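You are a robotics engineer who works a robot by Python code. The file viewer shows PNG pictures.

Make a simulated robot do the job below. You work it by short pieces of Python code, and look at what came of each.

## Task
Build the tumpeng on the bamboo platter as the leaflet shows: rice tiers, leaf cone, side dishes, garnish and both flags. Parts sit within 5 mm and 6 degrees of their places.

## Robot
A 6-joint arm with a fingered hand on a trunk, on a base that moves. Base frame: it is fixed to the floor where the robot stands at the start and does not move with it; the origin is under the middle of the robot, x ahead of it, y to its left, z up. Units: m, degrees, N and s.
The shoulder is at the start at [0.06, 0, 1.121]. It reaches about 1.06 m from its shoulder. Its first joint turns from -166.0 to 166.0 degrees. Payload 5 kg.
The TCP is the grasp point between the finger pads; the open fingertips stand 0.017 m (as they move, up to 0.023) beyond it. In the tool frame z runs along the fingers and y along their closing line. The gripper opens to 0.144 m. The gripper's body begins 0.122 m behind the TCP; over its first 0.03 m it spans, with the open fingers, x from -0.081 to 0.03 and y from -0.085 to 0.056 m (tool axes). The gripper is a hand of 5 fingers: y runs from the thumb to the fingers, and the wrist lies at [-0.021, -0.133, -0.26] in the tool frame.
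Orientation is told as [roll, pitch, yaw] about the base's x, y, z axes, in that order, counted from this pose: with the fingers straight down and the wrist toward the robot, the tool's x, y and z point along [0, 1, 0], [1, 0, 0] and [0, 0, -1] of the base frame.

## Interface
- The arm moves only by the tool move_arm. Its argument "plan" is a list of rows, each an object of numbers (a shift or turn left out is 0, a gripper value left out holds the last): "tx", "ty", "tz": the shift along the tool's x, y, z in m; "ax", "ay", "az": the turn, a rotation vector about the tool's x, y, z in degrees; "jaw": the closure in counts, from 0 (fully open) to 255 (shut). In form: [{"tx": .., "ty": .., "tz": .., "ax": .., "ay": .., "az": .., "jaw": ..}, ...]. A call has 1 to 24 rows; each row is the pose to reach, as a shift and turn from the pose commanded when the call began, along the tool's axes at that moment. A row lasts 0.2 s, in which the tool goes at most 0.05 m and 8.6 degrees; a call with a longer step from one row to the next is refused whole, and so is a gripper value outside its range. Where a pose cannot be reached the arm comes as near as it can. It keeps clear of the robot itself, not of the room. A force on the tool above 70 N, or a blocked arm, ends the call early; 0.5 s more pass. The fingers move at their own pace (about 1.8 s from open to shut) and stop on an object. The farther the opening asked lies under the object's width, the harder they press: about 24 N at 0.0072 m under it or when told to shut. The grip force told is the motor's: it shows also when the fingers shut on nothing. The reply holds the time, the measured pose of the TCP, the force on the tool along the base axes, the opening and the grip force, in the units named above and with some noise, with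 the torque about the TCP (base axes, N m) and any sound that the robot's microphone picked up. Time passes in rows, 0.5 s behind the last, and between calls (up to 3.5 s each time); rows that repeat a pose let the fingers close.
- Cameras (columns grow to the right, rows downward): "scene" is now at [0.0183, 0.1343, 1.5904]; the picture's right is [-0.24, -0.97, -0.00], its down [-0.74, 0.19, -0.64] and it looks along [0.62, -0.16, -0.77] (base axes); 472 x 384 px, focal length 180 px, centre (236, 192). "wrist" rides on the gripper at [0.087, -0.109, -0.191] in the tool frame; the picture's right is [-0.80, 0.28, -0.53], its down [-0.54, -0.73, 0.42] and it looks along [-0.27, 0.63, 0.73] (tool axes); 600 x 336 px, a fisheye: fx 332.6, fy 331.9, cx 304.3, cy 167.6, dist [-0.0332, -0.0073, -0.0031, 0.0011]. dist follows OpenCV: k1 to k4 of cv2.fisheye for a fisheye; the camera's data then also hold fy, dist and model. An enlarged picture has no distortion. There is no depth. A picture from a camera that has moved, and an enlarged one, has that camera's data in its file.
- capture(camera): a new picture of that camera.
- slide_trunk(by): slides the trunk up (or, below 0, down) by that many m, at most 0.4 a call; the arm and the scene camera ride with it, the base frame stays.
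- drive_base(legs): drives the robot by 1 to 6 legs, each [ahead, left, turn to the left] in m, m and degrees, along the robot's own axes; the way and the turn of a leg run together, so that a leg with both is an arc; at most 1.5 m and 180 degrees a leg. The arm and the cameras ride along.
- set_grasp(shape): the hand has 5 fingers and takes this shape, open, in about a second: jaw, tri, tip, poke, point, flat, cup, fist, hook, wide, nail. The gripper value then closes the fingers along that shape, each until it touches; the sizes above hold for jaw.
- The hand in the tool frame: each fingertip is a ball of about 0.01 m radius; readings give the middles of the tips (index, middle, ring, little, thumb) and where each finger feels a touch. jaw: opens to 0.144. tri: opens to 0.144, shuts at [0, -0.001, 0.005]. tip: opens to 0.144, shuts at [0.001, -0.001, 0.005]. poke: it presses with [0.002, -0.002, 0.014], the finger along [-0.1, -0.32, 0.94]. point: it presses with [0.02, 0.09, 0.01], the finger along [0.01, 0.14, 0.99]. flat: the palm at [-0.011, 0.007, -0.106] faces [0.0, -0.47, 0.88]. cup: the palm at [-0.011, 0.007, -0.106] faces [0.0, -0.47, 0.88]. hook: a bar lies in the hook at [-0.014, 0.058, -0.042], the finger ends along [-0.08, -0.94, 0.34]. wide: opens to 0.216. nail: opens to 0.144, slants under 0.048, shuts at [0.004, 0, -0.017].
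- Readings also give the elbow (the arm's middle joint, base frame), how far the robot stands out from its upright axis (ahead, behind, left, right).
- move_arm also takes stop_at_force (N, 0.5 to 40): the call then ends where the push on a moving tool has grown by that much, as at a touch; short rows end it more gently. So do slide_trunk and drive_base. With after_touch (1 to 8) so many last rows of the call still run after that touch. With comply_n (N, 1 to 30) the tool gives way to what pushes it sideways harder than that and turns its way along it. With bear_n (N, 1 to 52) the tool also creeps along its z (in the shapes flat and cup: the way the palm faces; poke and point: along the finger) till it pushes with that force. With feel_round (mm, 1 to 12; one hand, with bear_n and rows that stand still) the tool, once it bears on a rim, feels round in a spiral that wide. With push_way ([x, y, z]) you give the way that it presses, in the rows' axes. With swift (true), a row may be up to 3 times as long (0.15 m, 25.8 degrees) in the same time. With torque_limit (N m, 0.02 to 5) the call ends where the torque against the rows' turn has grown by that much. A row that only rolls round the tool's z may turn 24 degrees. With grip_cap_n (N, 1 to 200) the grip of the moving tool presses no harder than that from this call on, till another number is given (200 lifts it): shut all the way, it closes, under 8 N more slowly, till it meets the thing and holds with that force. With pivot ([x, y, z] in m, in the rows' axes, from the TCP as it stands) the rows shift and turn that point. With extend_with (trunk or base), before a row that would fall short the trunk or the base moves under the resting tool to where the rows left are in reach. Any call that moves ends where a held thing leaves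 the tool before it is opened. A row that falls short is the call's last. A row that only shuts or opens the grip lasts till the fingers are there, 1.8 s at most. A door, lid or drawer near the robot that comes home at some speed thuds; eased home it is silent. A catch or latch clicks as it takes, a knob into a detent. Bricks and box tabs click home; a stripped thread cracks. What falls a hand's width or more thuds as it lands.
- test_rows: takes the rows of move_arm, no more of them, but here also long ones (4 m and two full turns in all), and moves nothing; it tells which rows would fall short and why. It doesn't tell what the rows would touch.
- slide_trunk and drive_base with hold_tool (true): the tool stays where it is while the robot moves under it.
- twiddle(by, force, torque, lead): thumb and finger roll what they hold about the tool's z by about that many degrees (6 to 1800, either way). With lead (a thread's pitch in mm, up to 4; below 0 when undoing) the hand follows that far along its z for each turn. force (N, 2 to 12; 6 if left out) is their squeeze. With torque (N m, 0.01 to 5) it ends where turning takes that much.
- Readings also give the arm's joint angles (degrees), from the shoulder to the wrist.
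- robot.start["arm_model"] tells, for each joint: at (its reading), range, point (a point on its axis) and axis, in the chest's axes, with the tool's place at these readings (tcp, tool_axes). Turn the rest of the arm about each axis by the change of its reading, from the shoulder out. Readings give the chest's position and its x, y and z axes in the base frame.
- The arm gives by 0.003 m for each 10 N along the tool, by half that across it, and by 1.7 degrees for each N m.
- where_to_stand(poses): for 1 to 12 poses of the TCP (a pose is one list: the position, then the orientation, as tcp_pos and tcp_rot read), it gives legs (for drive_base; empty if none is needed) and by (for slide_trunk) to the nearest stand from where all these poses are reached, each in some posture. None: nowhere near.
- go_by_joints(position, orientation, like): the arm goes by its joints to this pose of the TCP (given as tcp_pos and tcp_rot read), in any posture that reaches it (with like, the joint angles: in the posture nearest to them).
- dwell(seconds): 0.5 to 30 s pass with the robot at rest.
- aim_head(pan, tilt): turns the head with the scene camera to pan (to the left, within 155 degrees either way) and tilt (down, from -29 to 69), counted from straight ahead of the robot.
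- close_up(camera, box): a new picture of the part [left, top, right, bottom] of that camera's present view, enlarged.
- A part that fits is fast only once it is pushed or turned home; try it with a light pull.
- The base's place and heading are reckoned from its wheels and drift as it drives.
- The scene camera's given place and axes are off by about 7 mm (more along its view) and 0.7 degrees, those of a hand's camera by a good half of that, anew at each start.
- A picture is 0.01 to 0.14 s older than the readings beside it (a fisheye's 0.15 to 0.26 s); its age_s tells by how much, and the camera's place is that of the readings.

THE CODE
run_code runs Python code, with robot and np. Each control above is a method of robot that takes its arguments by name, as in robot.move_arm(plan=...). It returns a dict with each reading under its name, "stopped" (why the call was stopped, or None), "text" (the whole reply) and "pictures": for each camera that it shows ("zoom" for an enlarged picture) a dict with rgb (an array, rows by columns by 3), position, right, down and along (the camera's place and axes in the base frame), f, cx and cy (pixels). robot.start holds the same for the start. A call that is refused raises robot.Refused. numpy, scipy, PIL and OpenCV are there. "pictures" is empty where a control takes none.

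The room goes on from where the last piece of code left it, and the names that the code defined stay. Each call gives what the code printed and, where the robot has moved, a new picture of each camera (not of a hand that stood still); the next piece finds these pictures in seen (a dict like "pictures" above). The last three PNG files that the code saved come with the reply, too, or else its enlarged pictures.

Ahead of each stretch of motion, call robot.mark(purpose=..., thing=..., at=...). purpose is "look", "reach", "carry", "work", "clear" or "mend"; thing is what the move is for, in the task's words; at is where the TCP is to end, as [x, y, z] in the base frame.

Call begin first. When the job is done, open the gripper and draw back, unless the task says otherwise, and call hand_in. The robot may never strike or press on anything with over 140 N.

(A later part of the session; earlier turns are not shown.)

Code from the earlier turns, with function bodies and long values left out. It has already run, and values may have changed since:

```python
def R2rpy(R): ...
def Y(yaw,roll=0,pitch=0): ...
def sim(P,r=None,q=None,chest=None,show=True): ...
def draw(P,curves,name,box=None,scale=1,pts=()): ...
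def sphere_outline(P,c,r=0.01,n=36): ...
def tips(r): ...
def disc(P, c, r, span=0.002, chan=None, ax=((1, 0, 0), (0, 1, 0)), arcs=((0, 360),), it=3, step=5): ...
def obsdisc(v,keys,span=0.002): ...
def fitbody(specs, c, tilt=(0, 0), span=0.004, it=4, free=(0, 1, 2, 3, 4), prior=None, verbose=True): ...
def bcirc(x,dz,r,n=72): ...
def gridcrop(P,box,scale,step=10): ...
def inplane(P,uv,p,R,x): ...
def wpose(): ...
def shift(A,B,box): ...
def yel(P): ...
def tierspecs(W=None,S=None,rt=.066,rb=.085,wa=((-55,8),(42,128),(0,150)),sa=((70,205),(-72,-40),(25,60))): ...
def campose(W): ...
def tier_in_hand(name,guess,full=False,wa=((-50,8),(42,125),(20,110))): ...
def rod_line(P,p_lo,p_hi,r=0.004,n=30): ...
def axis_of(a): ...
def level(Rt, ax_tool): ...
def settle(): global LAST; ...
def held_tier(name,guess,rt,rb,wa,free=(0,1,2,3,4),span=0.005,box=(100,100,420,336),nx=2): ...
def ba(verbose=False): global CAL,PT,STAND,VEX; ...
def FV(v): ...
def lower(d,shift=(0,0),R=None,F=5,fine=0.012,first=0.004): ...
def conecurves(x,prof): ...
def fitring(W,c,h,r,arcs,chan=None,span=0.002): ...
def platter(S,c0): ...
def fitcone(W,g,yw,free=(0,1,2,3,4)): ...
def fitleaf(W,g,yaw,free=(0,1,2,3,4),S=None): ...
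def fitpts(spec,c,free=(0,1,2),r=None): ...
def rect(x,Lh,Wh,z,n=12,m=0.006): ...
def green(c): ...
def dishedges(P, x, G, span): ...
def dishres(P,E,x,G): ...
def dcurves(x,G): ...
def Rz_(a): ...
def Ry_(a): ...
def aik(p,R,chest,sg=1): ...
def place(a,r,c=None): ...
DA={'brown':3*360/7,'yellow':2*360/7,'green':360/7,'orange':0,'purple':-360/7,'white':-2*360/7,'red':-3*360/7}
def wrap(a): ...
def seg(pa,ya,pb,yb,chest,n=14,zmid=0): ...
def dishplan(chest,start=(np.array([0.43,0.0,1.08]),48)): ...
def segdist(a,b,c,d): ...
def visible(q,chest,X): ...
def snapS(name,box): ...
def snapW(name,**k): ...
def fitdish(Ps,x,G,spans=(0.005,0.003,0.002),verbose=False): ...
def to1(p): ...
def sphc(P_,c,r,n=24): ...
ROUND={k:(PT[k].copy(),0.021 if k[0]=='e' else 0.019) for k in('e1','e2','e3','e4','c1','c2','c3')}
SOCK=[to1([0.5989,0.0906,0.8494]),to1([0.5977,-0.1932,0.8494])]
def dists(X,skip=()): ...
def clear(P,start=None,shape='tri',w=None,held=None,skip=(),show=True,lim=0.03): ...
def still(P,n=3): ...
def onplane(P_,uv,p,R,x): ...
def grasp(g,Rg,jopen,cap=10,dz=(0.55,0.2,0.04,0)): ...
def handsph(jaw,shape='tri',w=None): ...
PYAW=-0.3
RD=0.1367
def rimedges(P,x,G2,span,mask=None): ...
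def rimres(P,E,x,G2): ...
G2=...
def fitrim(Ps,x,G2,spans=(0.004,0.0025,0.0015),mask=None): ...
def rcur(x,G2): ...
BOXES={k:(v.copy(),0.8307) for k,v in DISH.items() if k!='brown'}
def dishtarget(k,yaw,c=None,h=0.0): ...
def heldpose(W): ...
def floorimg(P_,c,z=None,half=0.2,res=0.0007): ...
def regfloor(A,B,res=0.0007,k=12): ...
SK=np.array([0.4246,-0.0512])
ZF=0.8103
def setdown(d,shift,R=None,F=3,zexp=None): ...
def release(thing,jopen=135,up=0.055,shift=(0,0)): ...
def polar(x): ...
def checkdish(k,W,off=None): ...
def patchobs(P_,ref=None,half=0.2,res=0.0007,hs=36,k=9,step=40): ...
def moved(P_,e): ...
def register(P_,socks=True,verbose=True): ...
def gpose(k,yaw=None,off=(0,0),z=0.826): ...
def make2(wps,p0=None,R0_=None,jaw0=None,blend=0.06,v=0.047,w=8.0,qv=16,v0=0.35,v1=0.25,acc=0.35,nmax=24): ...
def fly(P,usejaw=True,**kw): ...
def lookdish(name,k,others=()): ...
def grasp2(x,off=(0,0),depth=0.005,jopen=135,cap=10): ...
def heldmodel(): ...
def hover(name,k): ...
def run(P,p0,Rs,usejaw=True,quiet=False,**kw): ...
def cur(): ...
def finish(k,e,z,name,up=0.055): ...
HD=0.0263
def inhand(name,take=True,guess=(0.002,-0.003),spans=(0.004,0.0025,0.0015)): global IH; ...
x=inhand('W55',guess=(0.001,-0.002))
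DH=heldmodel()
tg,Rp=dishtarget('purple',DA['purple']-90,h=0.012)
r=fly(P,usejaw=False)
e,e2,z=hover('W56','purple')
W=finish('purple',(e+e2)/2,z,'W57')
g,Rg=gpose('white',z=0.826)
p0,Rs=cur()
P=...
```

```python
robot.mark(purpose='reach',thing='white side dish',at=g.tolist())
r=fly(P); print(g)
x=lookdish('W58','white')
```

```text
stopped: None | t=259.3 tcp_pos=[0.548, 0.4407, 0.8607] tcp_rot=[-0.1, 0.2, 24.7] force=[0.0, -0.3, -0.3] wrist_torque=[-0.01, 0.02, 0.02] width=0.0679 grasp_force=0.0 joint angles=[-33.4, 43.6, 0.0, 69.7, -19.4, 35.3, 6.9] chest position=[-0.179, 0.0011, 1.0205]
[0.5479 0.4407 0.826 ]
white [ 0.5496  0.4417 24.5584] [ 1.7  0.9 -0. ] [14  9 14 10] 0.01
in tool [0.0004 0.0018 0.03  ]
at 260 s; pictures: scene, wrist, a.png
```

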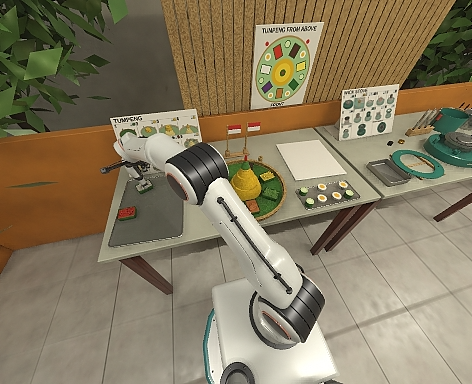

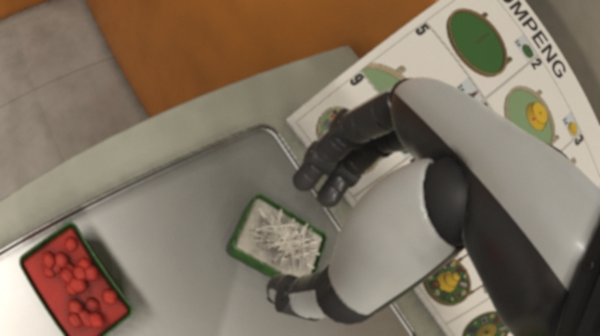

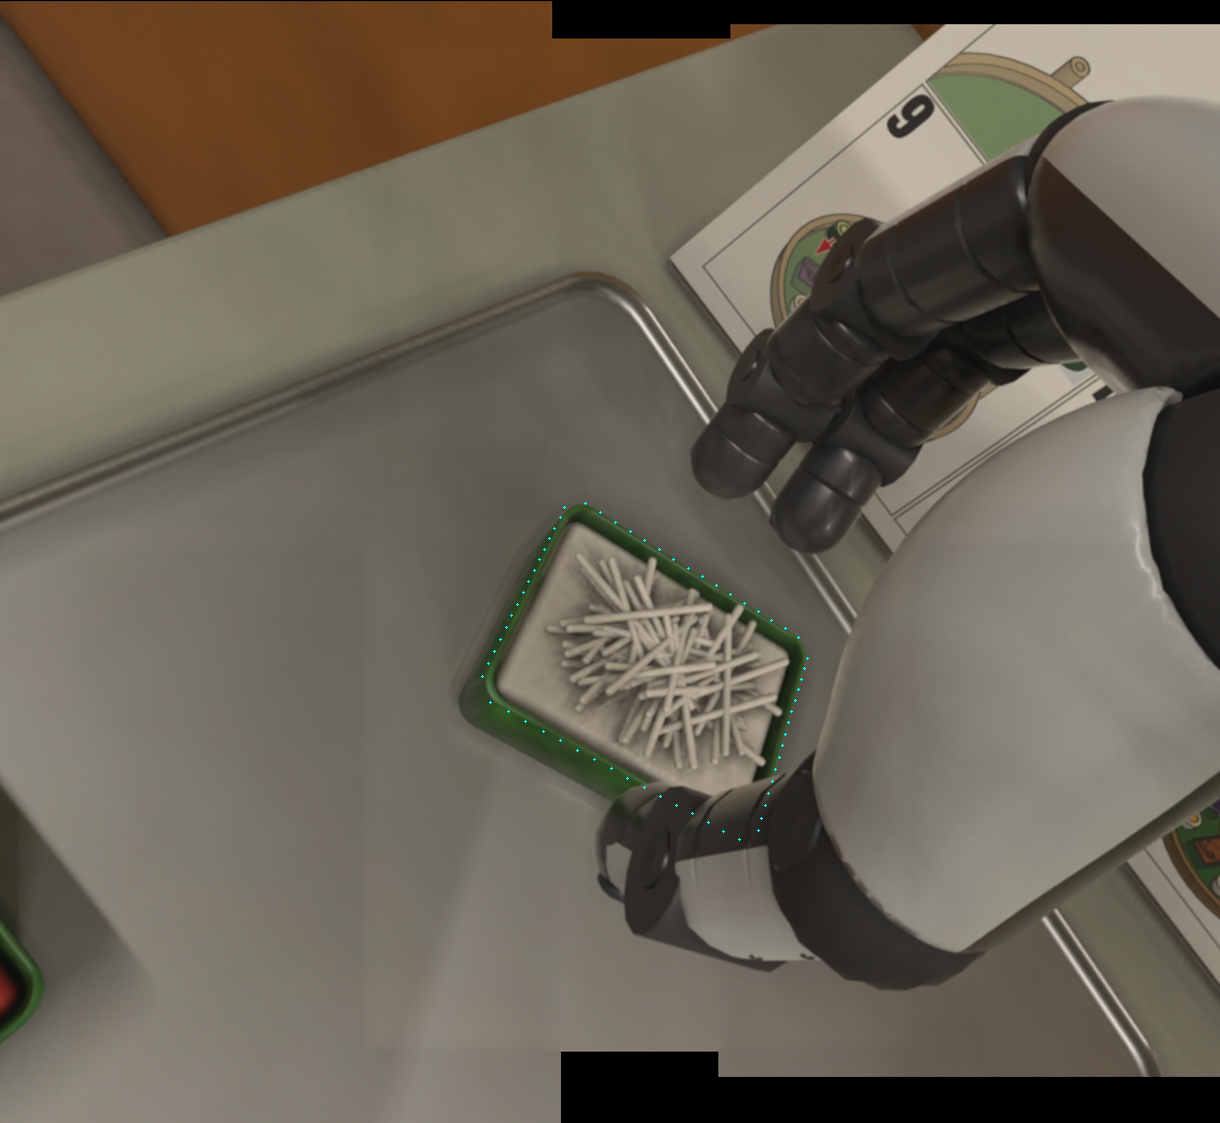

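```python
r=grasp2(x,off=(0.004,0),depth=0.005,jopen=135)
x=inhand('W59',guess=(-0.004,-0.002)); BOXES.pop('white',None); DH=heldmodel()
tg,Rp=dishtarget('white',DA['white']+90,h=0.012); p0,Rs=cur(); print(tg,R2rpy(Rp))
P=make2([(p0+[0,0,0.07],Rs),(tg+[0.008,0.035,0.075],Y(-8)),(tg+[0,0,0.03],Rp),(tg,Rp)],blend=0.06); sim(P); b=clear(P,w=0.05,held=DH,lim=0.05)
```

```text
rows 6 min [-34.  44.   0.  70. -20.  31.   7.] max [-33.  46.   0.  71. -19.  35.  10.] step [0. 1. 0. 1. 0. 2. 2.] end [-34.  46.   0.  71. -20.  31.  10.] OK
stopped: None | t=262.3 tcp_pos=[0.5477, 0.4452, 0.8249] tcp_rot=[0.0, 0.1, 24.5] force=[-0.1, 1.2, -0.9] wrist_torque=[-0.01, 0.03, -0.02] width=0.047 grasp_force=9.9 joint angles=[-33.8, 46.2, 0.0, 70.6, -20.1, 31.4, 10.2] chest position=[-0.179, 0.0011, 1.0205]
  > touch: [[0.0122, 0.0257, 0.0046], [-0.0111, 0.0251, 0.0039], -, -, [-0.0008, -0.0269, 0.0041]]
[[0.0117, 0.0329, 0.0052], [-0.0121, 0.0332, 0.0058], [-0.0004, -0.0368, 0.0034]]
dish [ 0.5494  0.4433 24.3679] [11  7 14  0] 0.07 in tool [-0.0025  0.0007 -0.0058] dyaw -0.1
[0.4556 0.0845 0.8428] [  0.      0.    -13.025]
rows 13 min [-34.   9.   0.  71. -56.  22.   8.] max [-12.  46.   0. 119. -20.  36.  63.] step [3. 6. 0. 8. 6. 3. 8.] end [-12.  14.   0. 119. -56.  22.  63.] OK
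clear: {'rim': (21, 12, [0.031, 0.025, 0.017]), 'tower': (19, 12, [-0.036, 0.001, 0.017]), 'purple': (42, 12, [-0.036, -0.023, 0.017])}
at 262 s; pictures: scene, wrist, a.png
```

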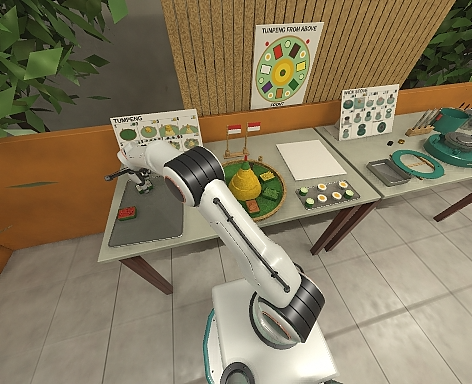

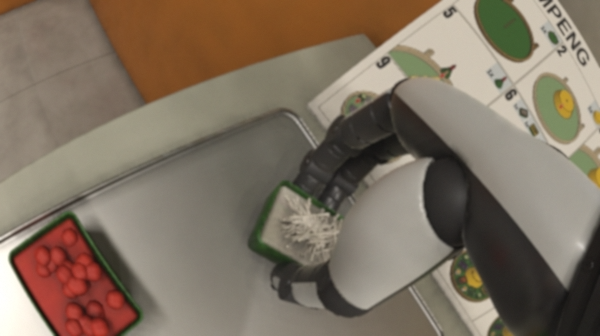

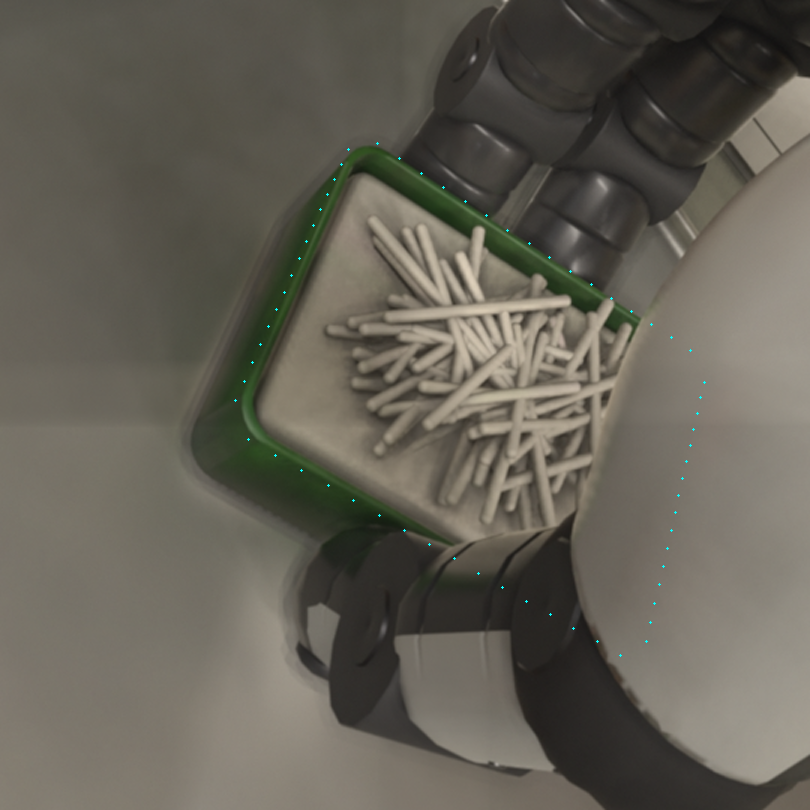

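```python
robot.mark(purpose='carry',thing='white side dish',at=(tg-[0,0,0.012]).tolist())
r=fly(P,usejaw=False); print([r['fingertips'][i] for i in(0,1,4)])
def hover(name,k,box=(40,0,440,336)):
    W0=snapW(name,nx=4,ny=2,box=box); W=register(W0); x,z=heldpose(W); g2=[*G2[:2],z,G2[3]]
    x2,n,m=fitrim([W],x,g2,spans=(0.003,0.002,0.0015)); t=np.r_[place(DA[k]+PYAW,RD),DA[k]-90+PYAW]
    e=t-x; e[2]=wrap(2*e[2])/2; e2=t-x2; e2[2]=wrap(2*e2[2])/2
    print('to go (rigid)',(e*[1e3,1e3,1]).round(1),'(refit)',(e2*[1e3,1e3,1]).round(1),n,round(m,2),'top z %.4f'%z)
    draw(W,rcur(x2,g2)+[bcirc(np.r_[SK,0.8276,0,0],0,0.2085,300),bcirc(np.r_[SK,ZF,0,0],0,0.085,100)],'a.png',box=(0,0,3000,3000),scale=0.8,pts=SOCK)
    return e,e2,z
e,e2,z=hover('W60','white',box=(140,0,560,336))
S=snapS('S60',(170,130,300,235)); draw(S,[],'b.png',box=(0,0,2000,2000),scale=1.5)
```

```text
stopped: None | t=265.8 tcp_pos=[0.4535, 0.0864, 0.842] tcp_rot=[0.3, 0.0, -13.1] force=[-0.5, 0.8, -1.1] wrist_torque=[0.0, 0.01, 0.02] width=0.0461 grasp_force=10.3 joint angles=[-12.2, 13.6, 0.0, 119.4, -55.7, 22.2, 63.5] chest position=[-0.1792, -0.0002, 1.0194]
  > touch: [[0.0125, 0.0249, 0.0055], [-0.0124, 0.025, 0.0049], -, -, [0.0001, -0.0263, 0.0038]]
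[[0.0117, 0.0329, 0.0052], [-0.0121, 0.0332, 0.0058], [-0.0004, -0.0368, 0.0034]]
reg: patches 4 sockets 1 shift [-1.1 -0.4  0.6] [-0.04  0.13  0.05] mad 0.07
to go (rigid) [ 4.8 -1.8  0.1] (refit) [ 4.7 -1.5 -0.2] [ 6  6 14  0] 0.12 top z 0.8500
at 266 s; pictures: scene, wrist, a.png, b.png
```

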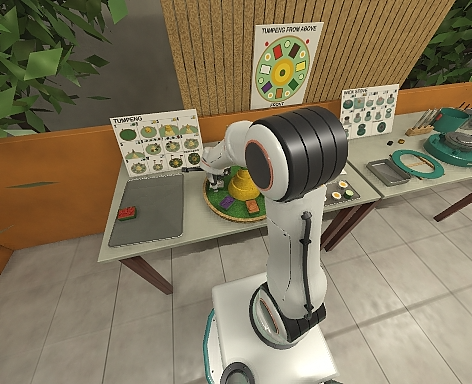

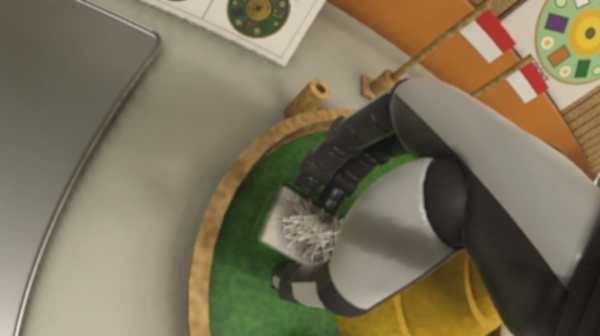

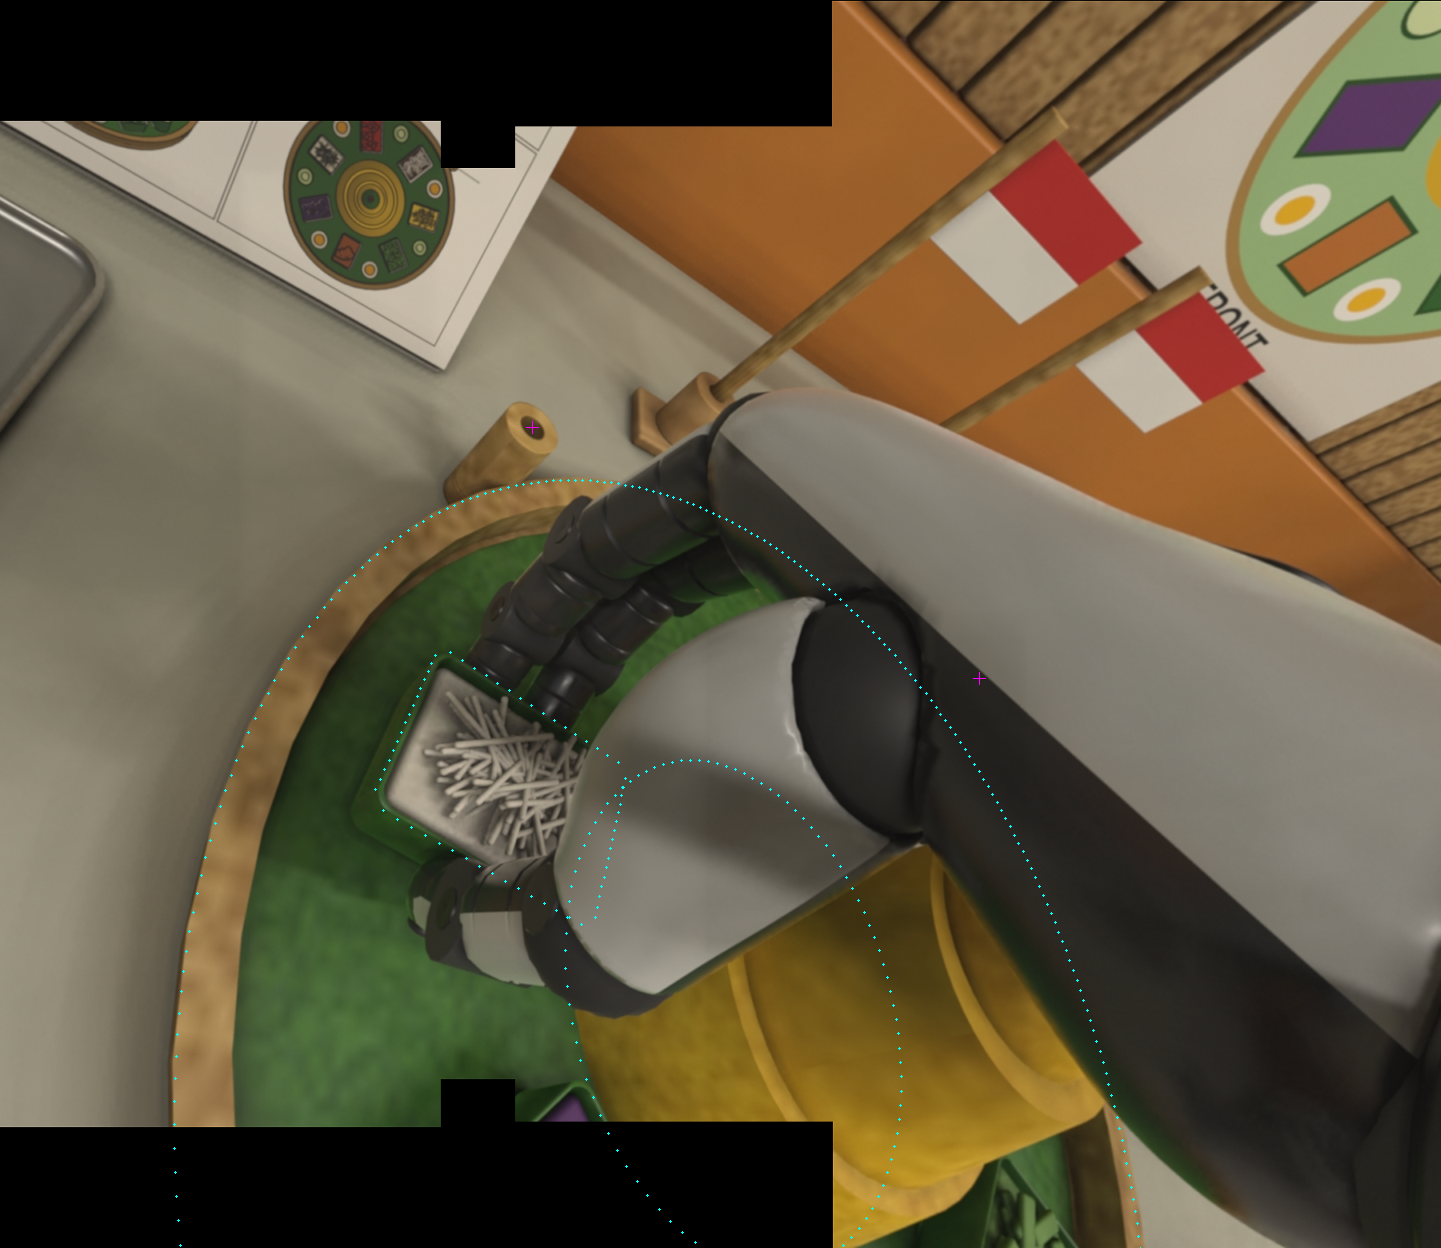

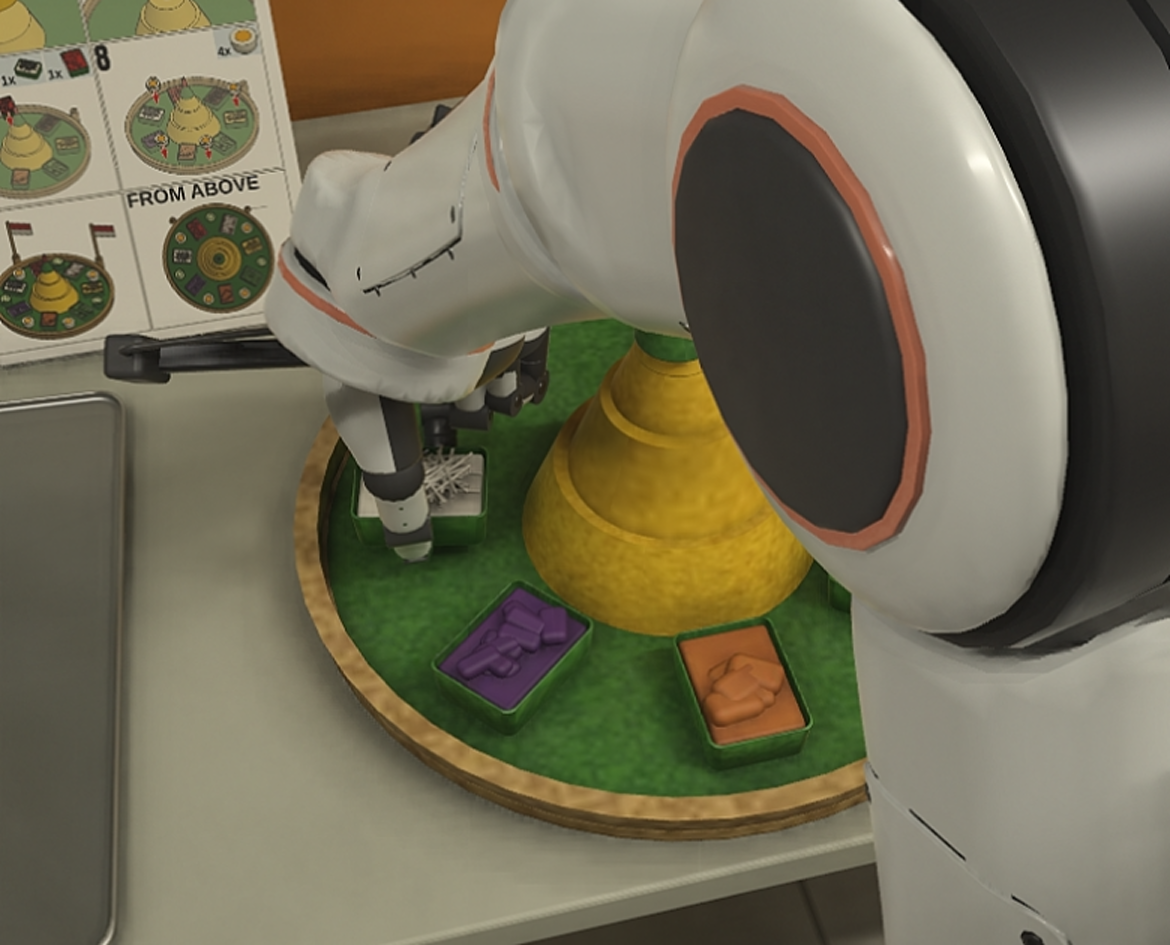

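```python
Sr=register(S); t=np.r_[place(DA['white']+PYAW,RD),DA['white']-90+PYAW]
xs,n,m=fitrim([Sr],t-e,[*G2[:2],z,G2[3]],spans=(0.003,0.002)); print((t-xs)*[1e3,1e3,1],n,m)
for k in('purple','orange'): checkdish(k,Sr,off=np.zeros(2))
draw(Sr,rcur(xs,[*G2[:2],z])+rcur(BOXES['purple'][0],[*G2[:2],ZF+HD])+rcur(BOXES['orange'][0],[*G2[:2],ZF+HD]),'a.png',box=(200,270,580,540),scale=4)
```

```text
reg: patches 25 sockets 0 shift [ 0.2 -0.6  0.2] [ 0.04  0.01 -0.  ] mad 0.09
[ 5.3288 -2.3269  0.2119] [ 8  0 14  6] 0.24694357750630164
purple error mm/deg [-0.9  0.1  1.1] [14  0  9 14] 0.14
orange error mm/deg [0.2 0.1 0.4] [ 0 14 14 14] 0.07
at 266 s; pictures: a.png
```

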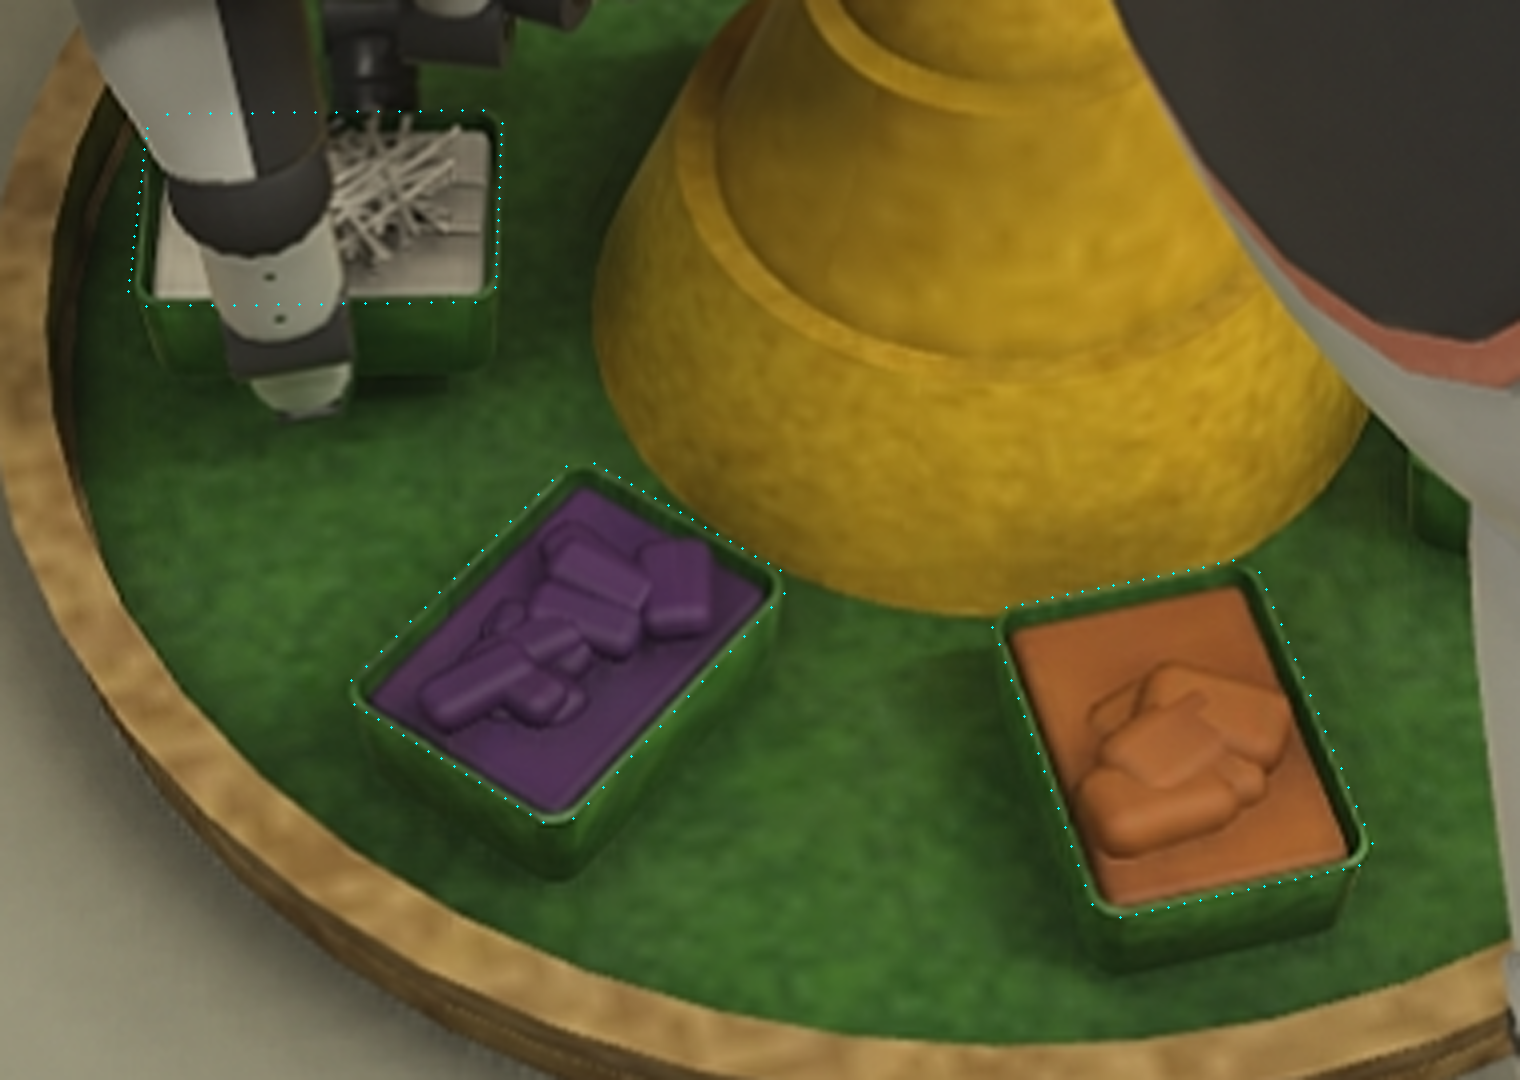

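```python
def finish(k,e,z,name,up=0.055,box=(40,0,440,336)):
    p,R=cur(); d=z-(ZF+HD)
    setdown(d+0.005,e[:2],R=Y(R2rpy(R)[2]+e[2]),zexp=p[2]-d)
    release(k+' side dish',up=up)
    W=register(snapW(name,nx=4,ny=2,box=box)); x,g2=checkdish(k,W,off=np.zeros(2))
    draw(W,rcur(x,g2),'a.png',scale=2); return W
W=finish('white',np.array([0.0049,-0.0018,0]),z,'W61',box=(120,0,480,336))
g,Rg=gpose('red',z=0.826,off=(0.004,0)); p0,Rs=cur()
P=make2([((0.452,0.125,0.925),Rs),(g+[0.008,-0.06,0.10],Rg,135),(g+[0,0,0.06],Rg),(g+[0,0,0.034],Rg)],blend=0.07); Q=sim(P); b=clear(P,lim=0.05)
```

```text
rows 6 min [-12.  14.   0. 119. -61.  21.  64.] max [-12.  16.   0. 119. -56.  22.  70.] step [0. 0. 0. 0. 1. 0. 2.] end [-12.  16.   0. 119. -61.  21.  70.] OK
stopped: stopped in row 6: the force on the tool changed by as much as was asked; the commanded pose now lies on the row's line, as far along as the tool got | t=267.5 tcp_pos=[0.4596, 0.083, 0.8305] tcp_rot=[0.3, 0.1, -13.1] force=[-0.9, 0.1, 0.7] wrist_torque=[0.03, 0.02, 0.01] width=0.0461 grasp_force=10.0 joint angles=[-11.7, 15.6, 0.0, 118.8, -58.1, 20.9, 66.4] chest position=[-0.1792, -0.0002, 1.0194]
  > touch: [[0.0117, 0.0249, 0.0053], [-0.0125, 0.0245, 0.0046], -, -, [0.0, -0.0271, 0.004]]
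stopped: None | t=270.0 tcp_pos=[0.4595, 0.0835, 0.8856] tcp_rot=[0.3, 0.0, -13.1] force=[-0.3, 0.1, 1.0] wrist_torque=[-0.01, 0.01, -0.01] width=0.0675 grasp_force=0.1 joint angles=[-11.8, 10.2, 0.0, 116.6, -45.5, 27.1, 49.6] chest position=[-0.1792, -0.0002, 1.0194]
reg: patches 12 sockets 1 shift [-1.4  1.1  1.3] [-0.07  0.04  0.01] mad 0.06
white error mm/deg [ 1.6 -1.5  0.4] [ 8 12  8 14] 0.09
rows 13 min [-52.   8.   0.  84. -56.  27.  49.] max [-12.  35.   0. 117. -45.  53.  64.] step [5. 4. 0. 5. 2. 4. 2.] end [-52.  35.   0.  84. -56.  51.  64.] OK
clear: {'tower': (50, 0, [-0.061, 0.022, -0.072]), 'white': (33, 0, [0.0, -0.045, 0.004]), 'red': (17, 12, [0.0, -0.045, 0.004])}
at 270 s; pictures: scene, wrist, a.png
```

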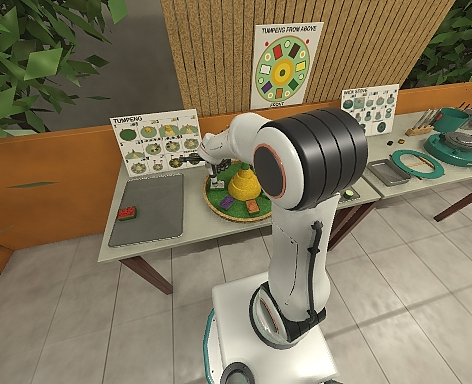

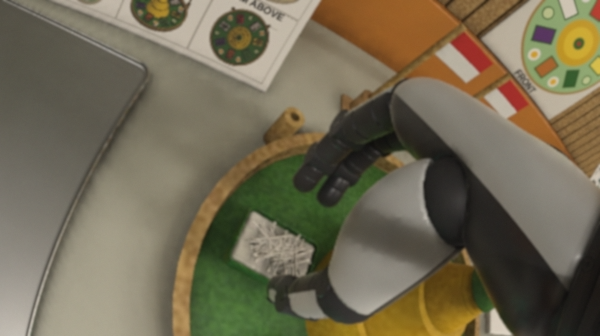

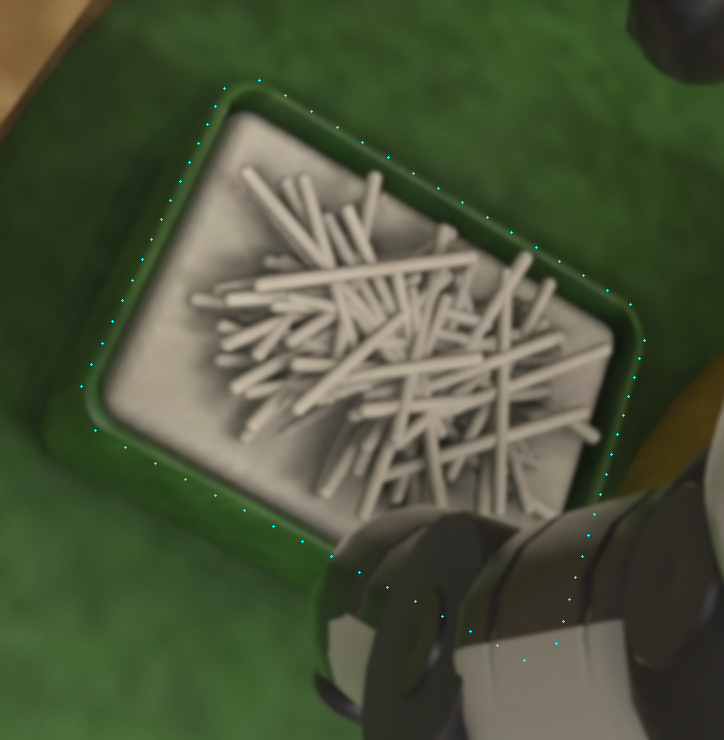

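```python
robot.mark(purpose='reach',thing='red side dish',at=g.tolist())
r=fly(P); print(g)
x=lookdish('W62','red')
```

```text
stopped: None | t=273.3 tcp_pos=[0.3961, 0.5063, 0.8591] tcp_rot=[0.0, 0.0, 1.1] force=[0.9, 0.9, -0.6] wrist_torque=[-0.03, -0.03, -0.01] width=0.0679 grasp_force=0.1 joint angles=[-51.5, 35.3, 0.0, 83.9, -55.6, 50.6, 64.0] chest position=[-0.1788, 0.0016, 1.0206]
[0.3949 0.5068 0.826 ]
red [0.3968 0.5053 1.3449] [1.9 2.5 0.2] [14  8 14  9] 0.07
in tool [-0.001   0.0007  0.0284]
at 273 s; pictures: scene, wrist, a.png
```

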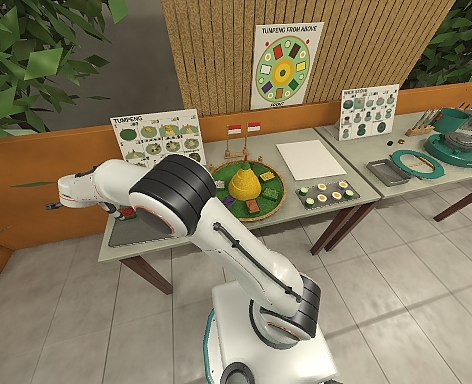

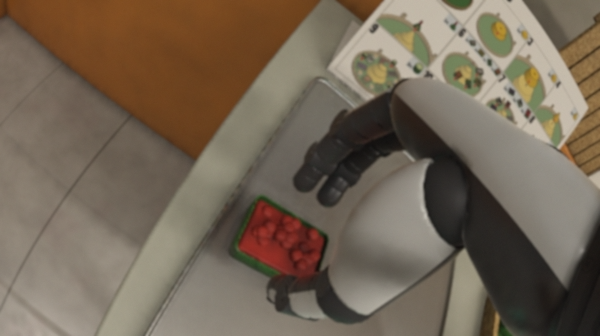

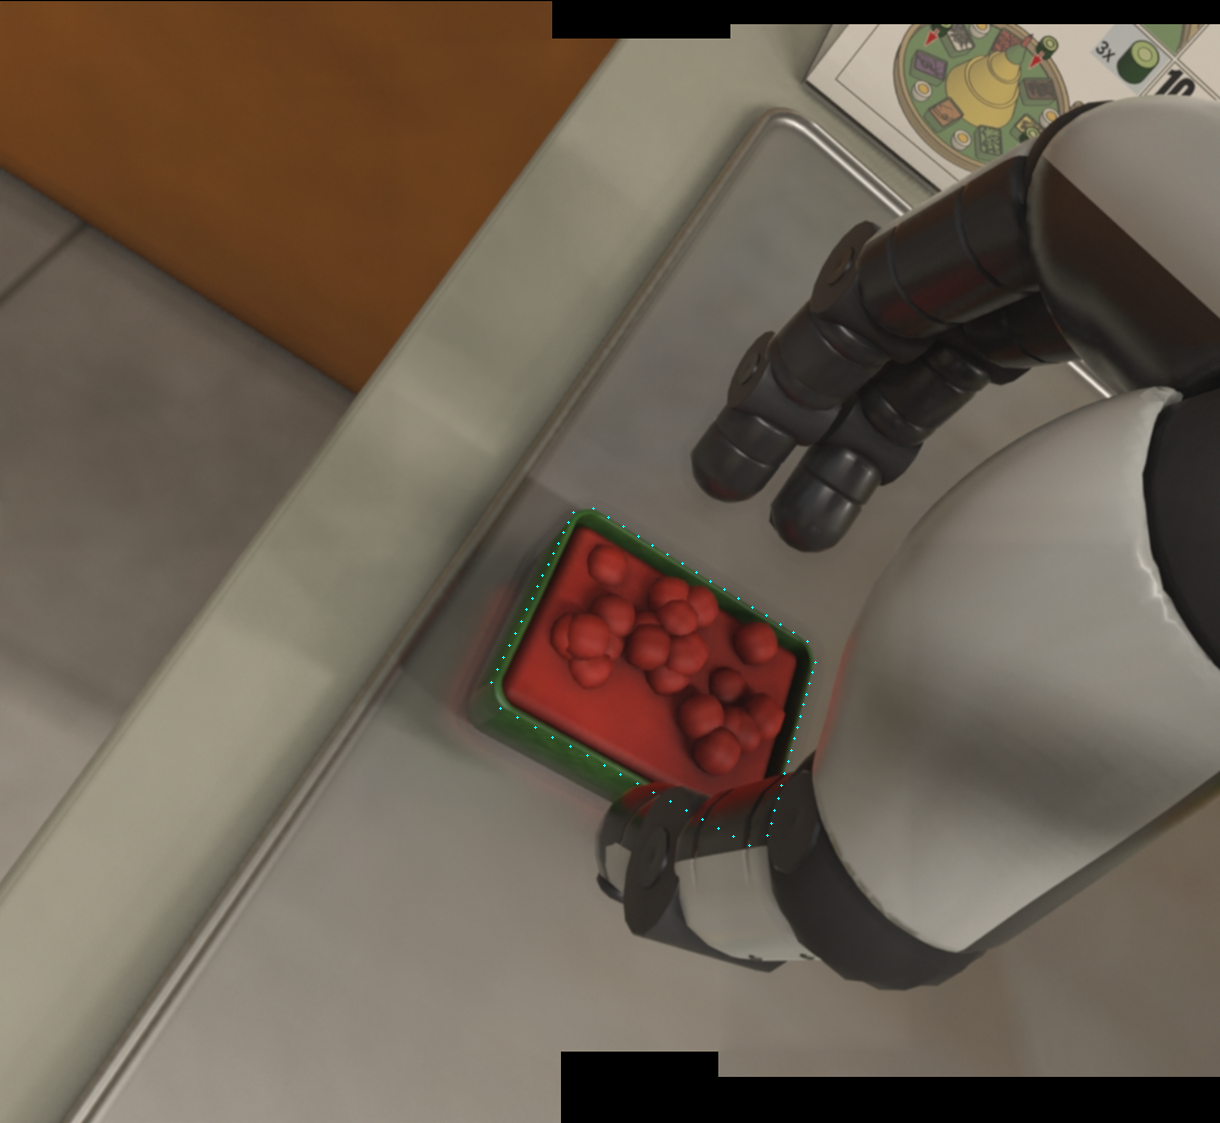

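```python
r=grasp2(x,off=(0.003,0),depth=0.005,jopen=135)
x=inhand('W63',guess=(-0.003,-0.001)); BOXES.pop('red',None); DH=heldmodel()
tg,Rp=dishtarget('red',DA['red']+90,h=0.012); p0,Rs=cur(); print(tg,R2rpy(Rp))
P=make2([(p0+[0,0,0.07],Rs),((0.51,0.16,0.93),Y(-48)),(tg+[0.004,0.02,0.085],Y(-62)),(tg+[0,0,0.03],Rp),(tg,Rp)],blend=0.06); sim(P); b=clear(P,w=0.05,held=DH,lim=0.05)
```

```text
rows 6 min [-52.  35.   0.  84. -57.  48.  64.] max [-52.  38.   0.  85. -56.  51.  69.] step [0. 1. 0. 1. 1. 1. 2.] end [-52.  38.   0.  85. -57.  48.  69.] OK
stopped: None | t=276.0 tcp_pos=[0.3965, 0.5087, 0.825] tcp_rot=[0.0, 0.0, 1.1] force=[0.4, -0.6, 0.9] wrist_torque=[0.02, 0.0, 0.01] width=0.0477 grasp_force=9.7 joint angles=[-51.7, 38.0, 0.0, 84.5, -57.4, 47.8, 68.5] chest position=[-0.1787, 0.0017, 1.0206]
  > touch: [[0.0133, 0.0247, 0.0045], [-0.0126, 0.0263, 0.006], -, -, [-0.0003, -0.0281, 0.0038]]
[[0.0131, 0.0327, 0.0069], [-0.0123, 0.0336, 0.0052], [-0.0002, -0.0364, 0.0034]]
dish [0.397  0.5049 1.036 ] [12  7 14  0] 0.05 in tool [-0.0038  0.0004 -0.0057] dyaw -0.1
[0.5514 0.0095 0.8429] [  0.       0.     -64.5217]
rows 17 min [-52.  24.   0.  84. -62.  48.  63.] max [-11.  38.   0.  92. -55.  73.  82.] step [4. 3. 0. 3. 1. 4. 4.] end [-11.  35.   0.  87. -62.  66.  82.] OK
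clear: {'sock0': (36, 14, [0.03, -0.024, 0.017]), 'tower': (19, 16, [-0.038, 0.0, 0.017]), 'rim': (22, 16, [0.03, -0.024, 0.017]), 'white': (39, 15, [-0.038, -0.024, 0.017]), 'brown': (32, 16, [-0.013, 0.06, -0.023])}
at 276 s; pictures: scene, wrist, a.png
```

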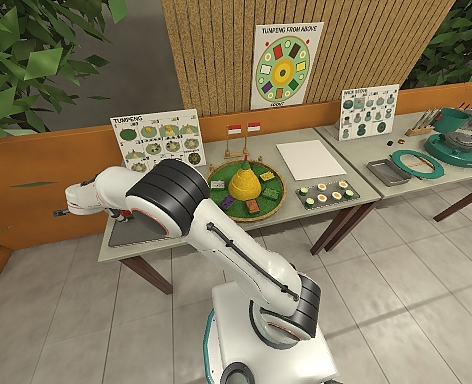

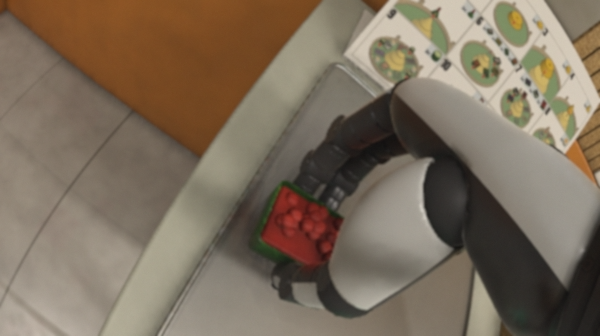

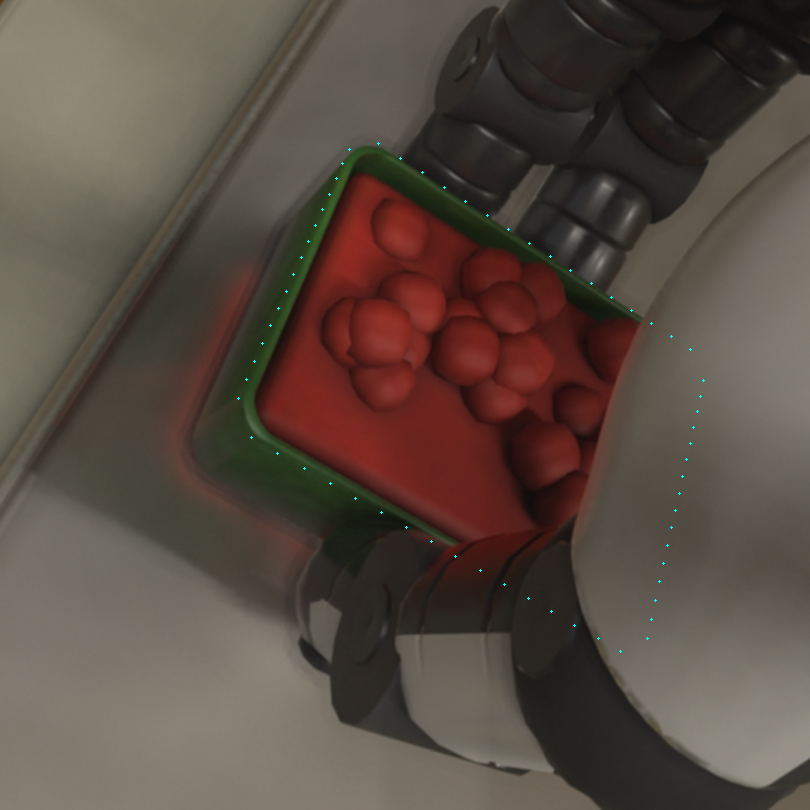

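```python
robot.mark(purpose='carry',thing='red side dish',at=(tg-[0,0,0.012]).tolist())
r=fly(P,usejaw=False); print([r['fingertips'][i] for i in(0,1,4)])
e,e2,z=hover('W64','red',box=(60,0,540,336))
```

```text
stopped: None | t=280.1 tcp_pos=[0.5498, 0.0077, 0.8456] tcp_rot=[-0.3, -0.2, -64.4] force=[0.3, -0.4, -0.1] wrist_torque=[0.01, 0.0, -0.02] width=0.0474 grasp_force=10.1 joint angles=[-11.5, 34.8, 0.0, 86.8, -62.6, 67.2, 81.8] chest position=[-0.1775, -0.0012, 1.0192]
  > touch: [[0.0126, 0.0264, 0.0048], [-0.0126, 0.0264, 0.0042], -, -, [-0.0006, -0.0268, 0.0037]]
[[0.0123, 0.033, 0.006], [-0.0117, 0.0331, 0.0049], [-0.0002, -0.0364, 0.0034]]
reg: patches 4 sockets 1 shift [-2.   1.3  2. ] [ 0.03  0.16 -0.07] mad 0.07
to go (rigid) [ 2.1 -0.8  0.1] (refit) [ 1.9 -0.8 -0.4] [ 7  4 14  0] 0.06 top z 0.8528
at 280 s; pictures: scene, wrist, a.png
```

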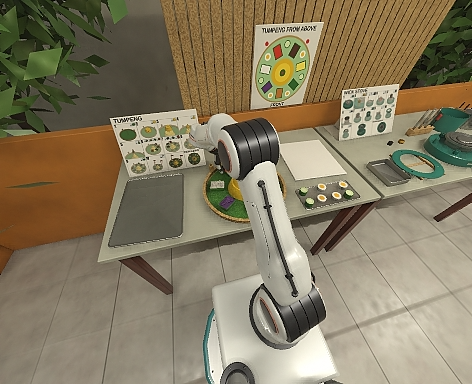

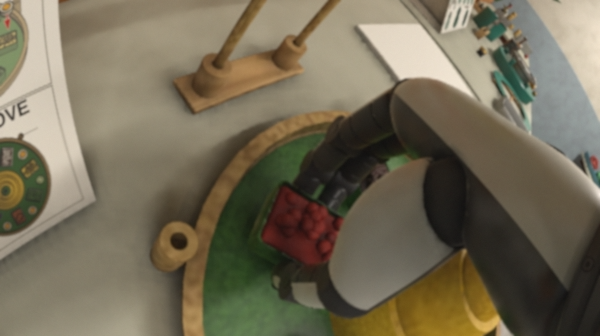

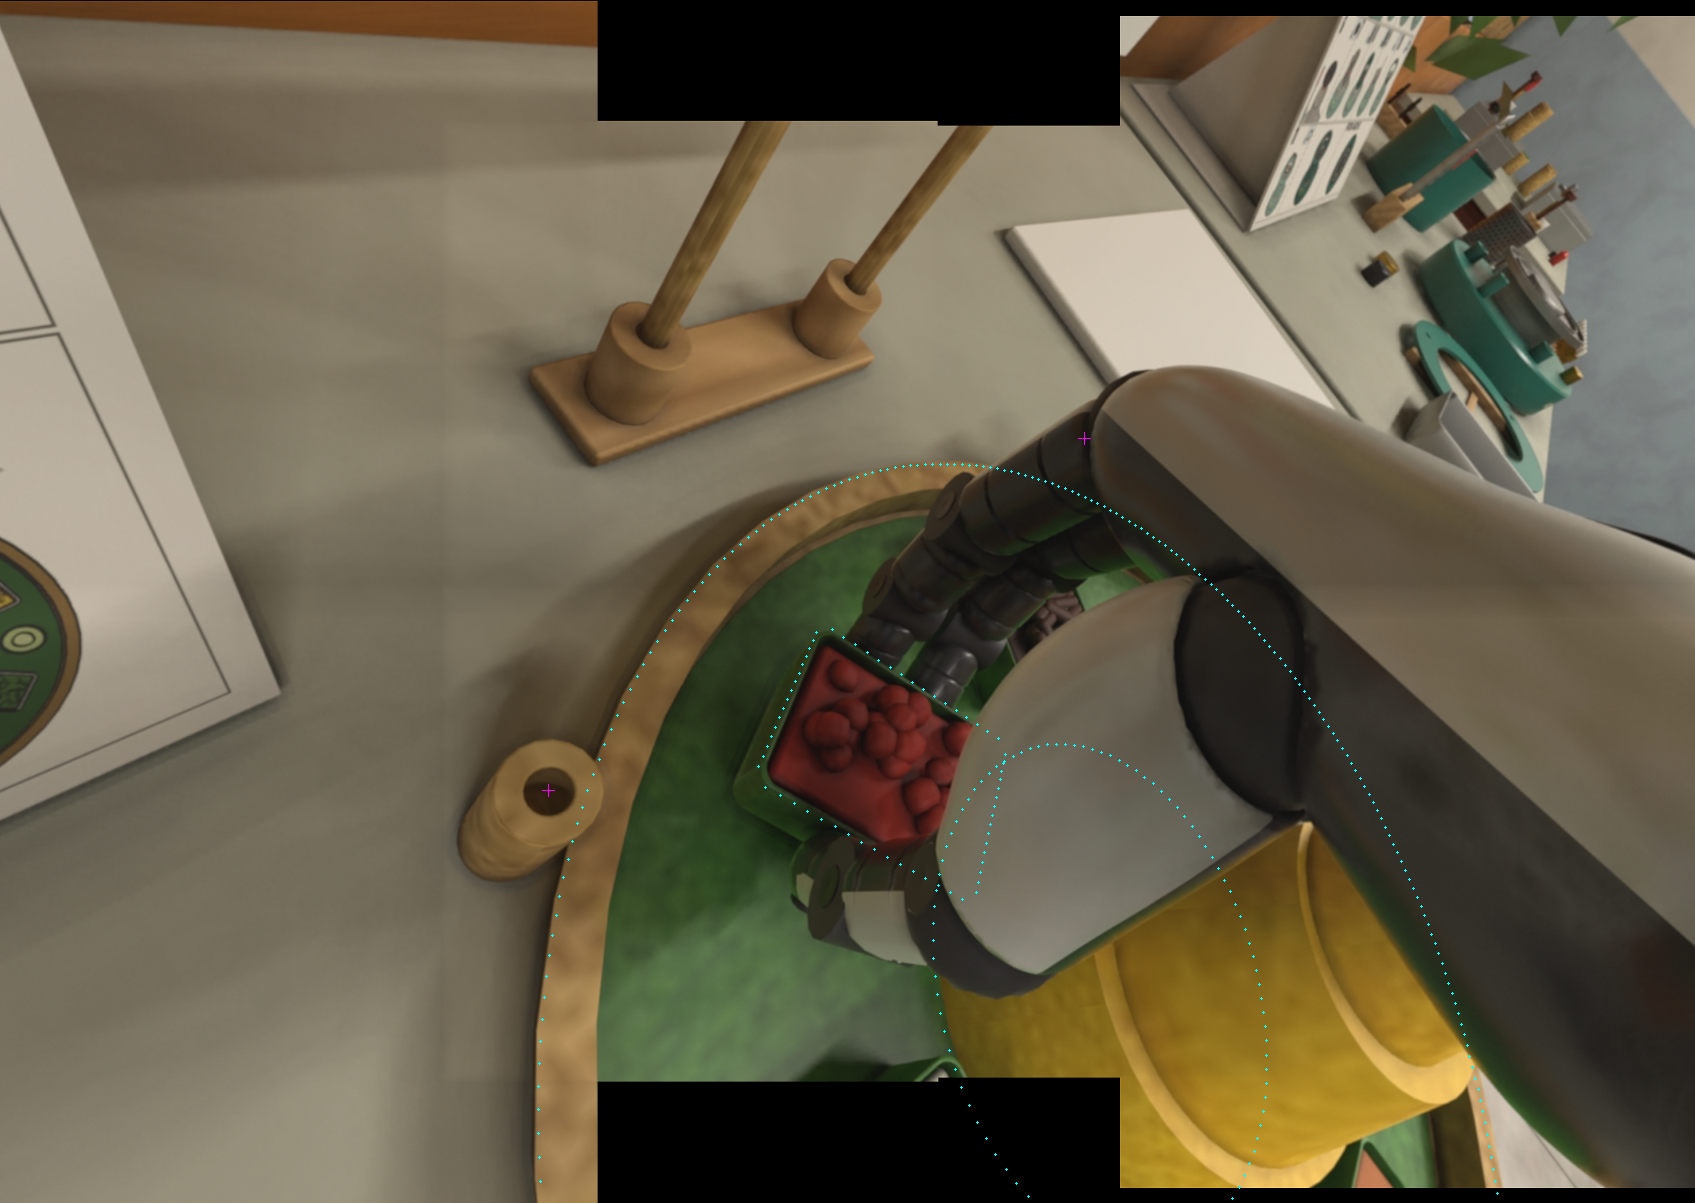

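```python
W=finish('red',np.array([0.0022,0.0001,0]),z,'W65',box=(120,0,480,336))
S=snapS('S65',(285,170,370,220)); draw(S,[],'b.png',box=(0,0,2000,2000),scale=3,pts=[v[0] for v in ROUND.values()])
```

```text
rows 7 min [-12.  35.   0.  87. -63.  65.  82.] max [-11.  36.   0.  87. -62.  67.  84.] step [0. 0. 0. 0. 0. 1. 0.] end [-11.  36.   0.  87. -63.  65.  84.] OK
stopped: stopped in row 7: the force on the tool changed by as much as was asked; the commanded pose now lies on the row's line, as far along as the tool got | t=281.9 tcp_pos=[0.5538, 0.0086, 0.8309] tcp_rot=[-0.3, -0.2, -64.4] force=[-0.3, -0.1, 0.9] wrist_torque=[-0.03, -0.05, 0.0] width=0.0474 grasp_force=9.9 joint angles=[-11.6, 36.5, 0.0, 86.3, -62.9, 66.2, 83.2] chest position=[-0.1775, -0.0012, 1.0191]
  > touch: [[0.0117, 0.0254, 0.0041], [-0.0117, 0.0257, 0.0054], -, -, [0.0013, -0.0275, 0.004]]
stopped: None | t=284.5 tcp_pos=[0.5548, 0.0093, 0.8859] tcp_rot=[-0.3, -0.1, -64.4] force=[-0.5, -0.3, 0.2] wrist_torque=[0.01, 0.01, -0.01] width=0.0665 grasp_force=0.1 joint angles=[-11.6, 32.7, 0.0, 84.0, -62.0, 71.5, 76.6] chest position=[-0.1775, -0.0012, 1.0192]
reg: patches 7 sockets 2 shift [-0.4  1.9  0.7] [-0.21  0.12  0.13] mad 0.17
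red error mm/deg [1.4 1.3 0.2] [ 8  1  8 14] 0.15
at 285 s; pictures: scene, wrist, a.png, b.png
```

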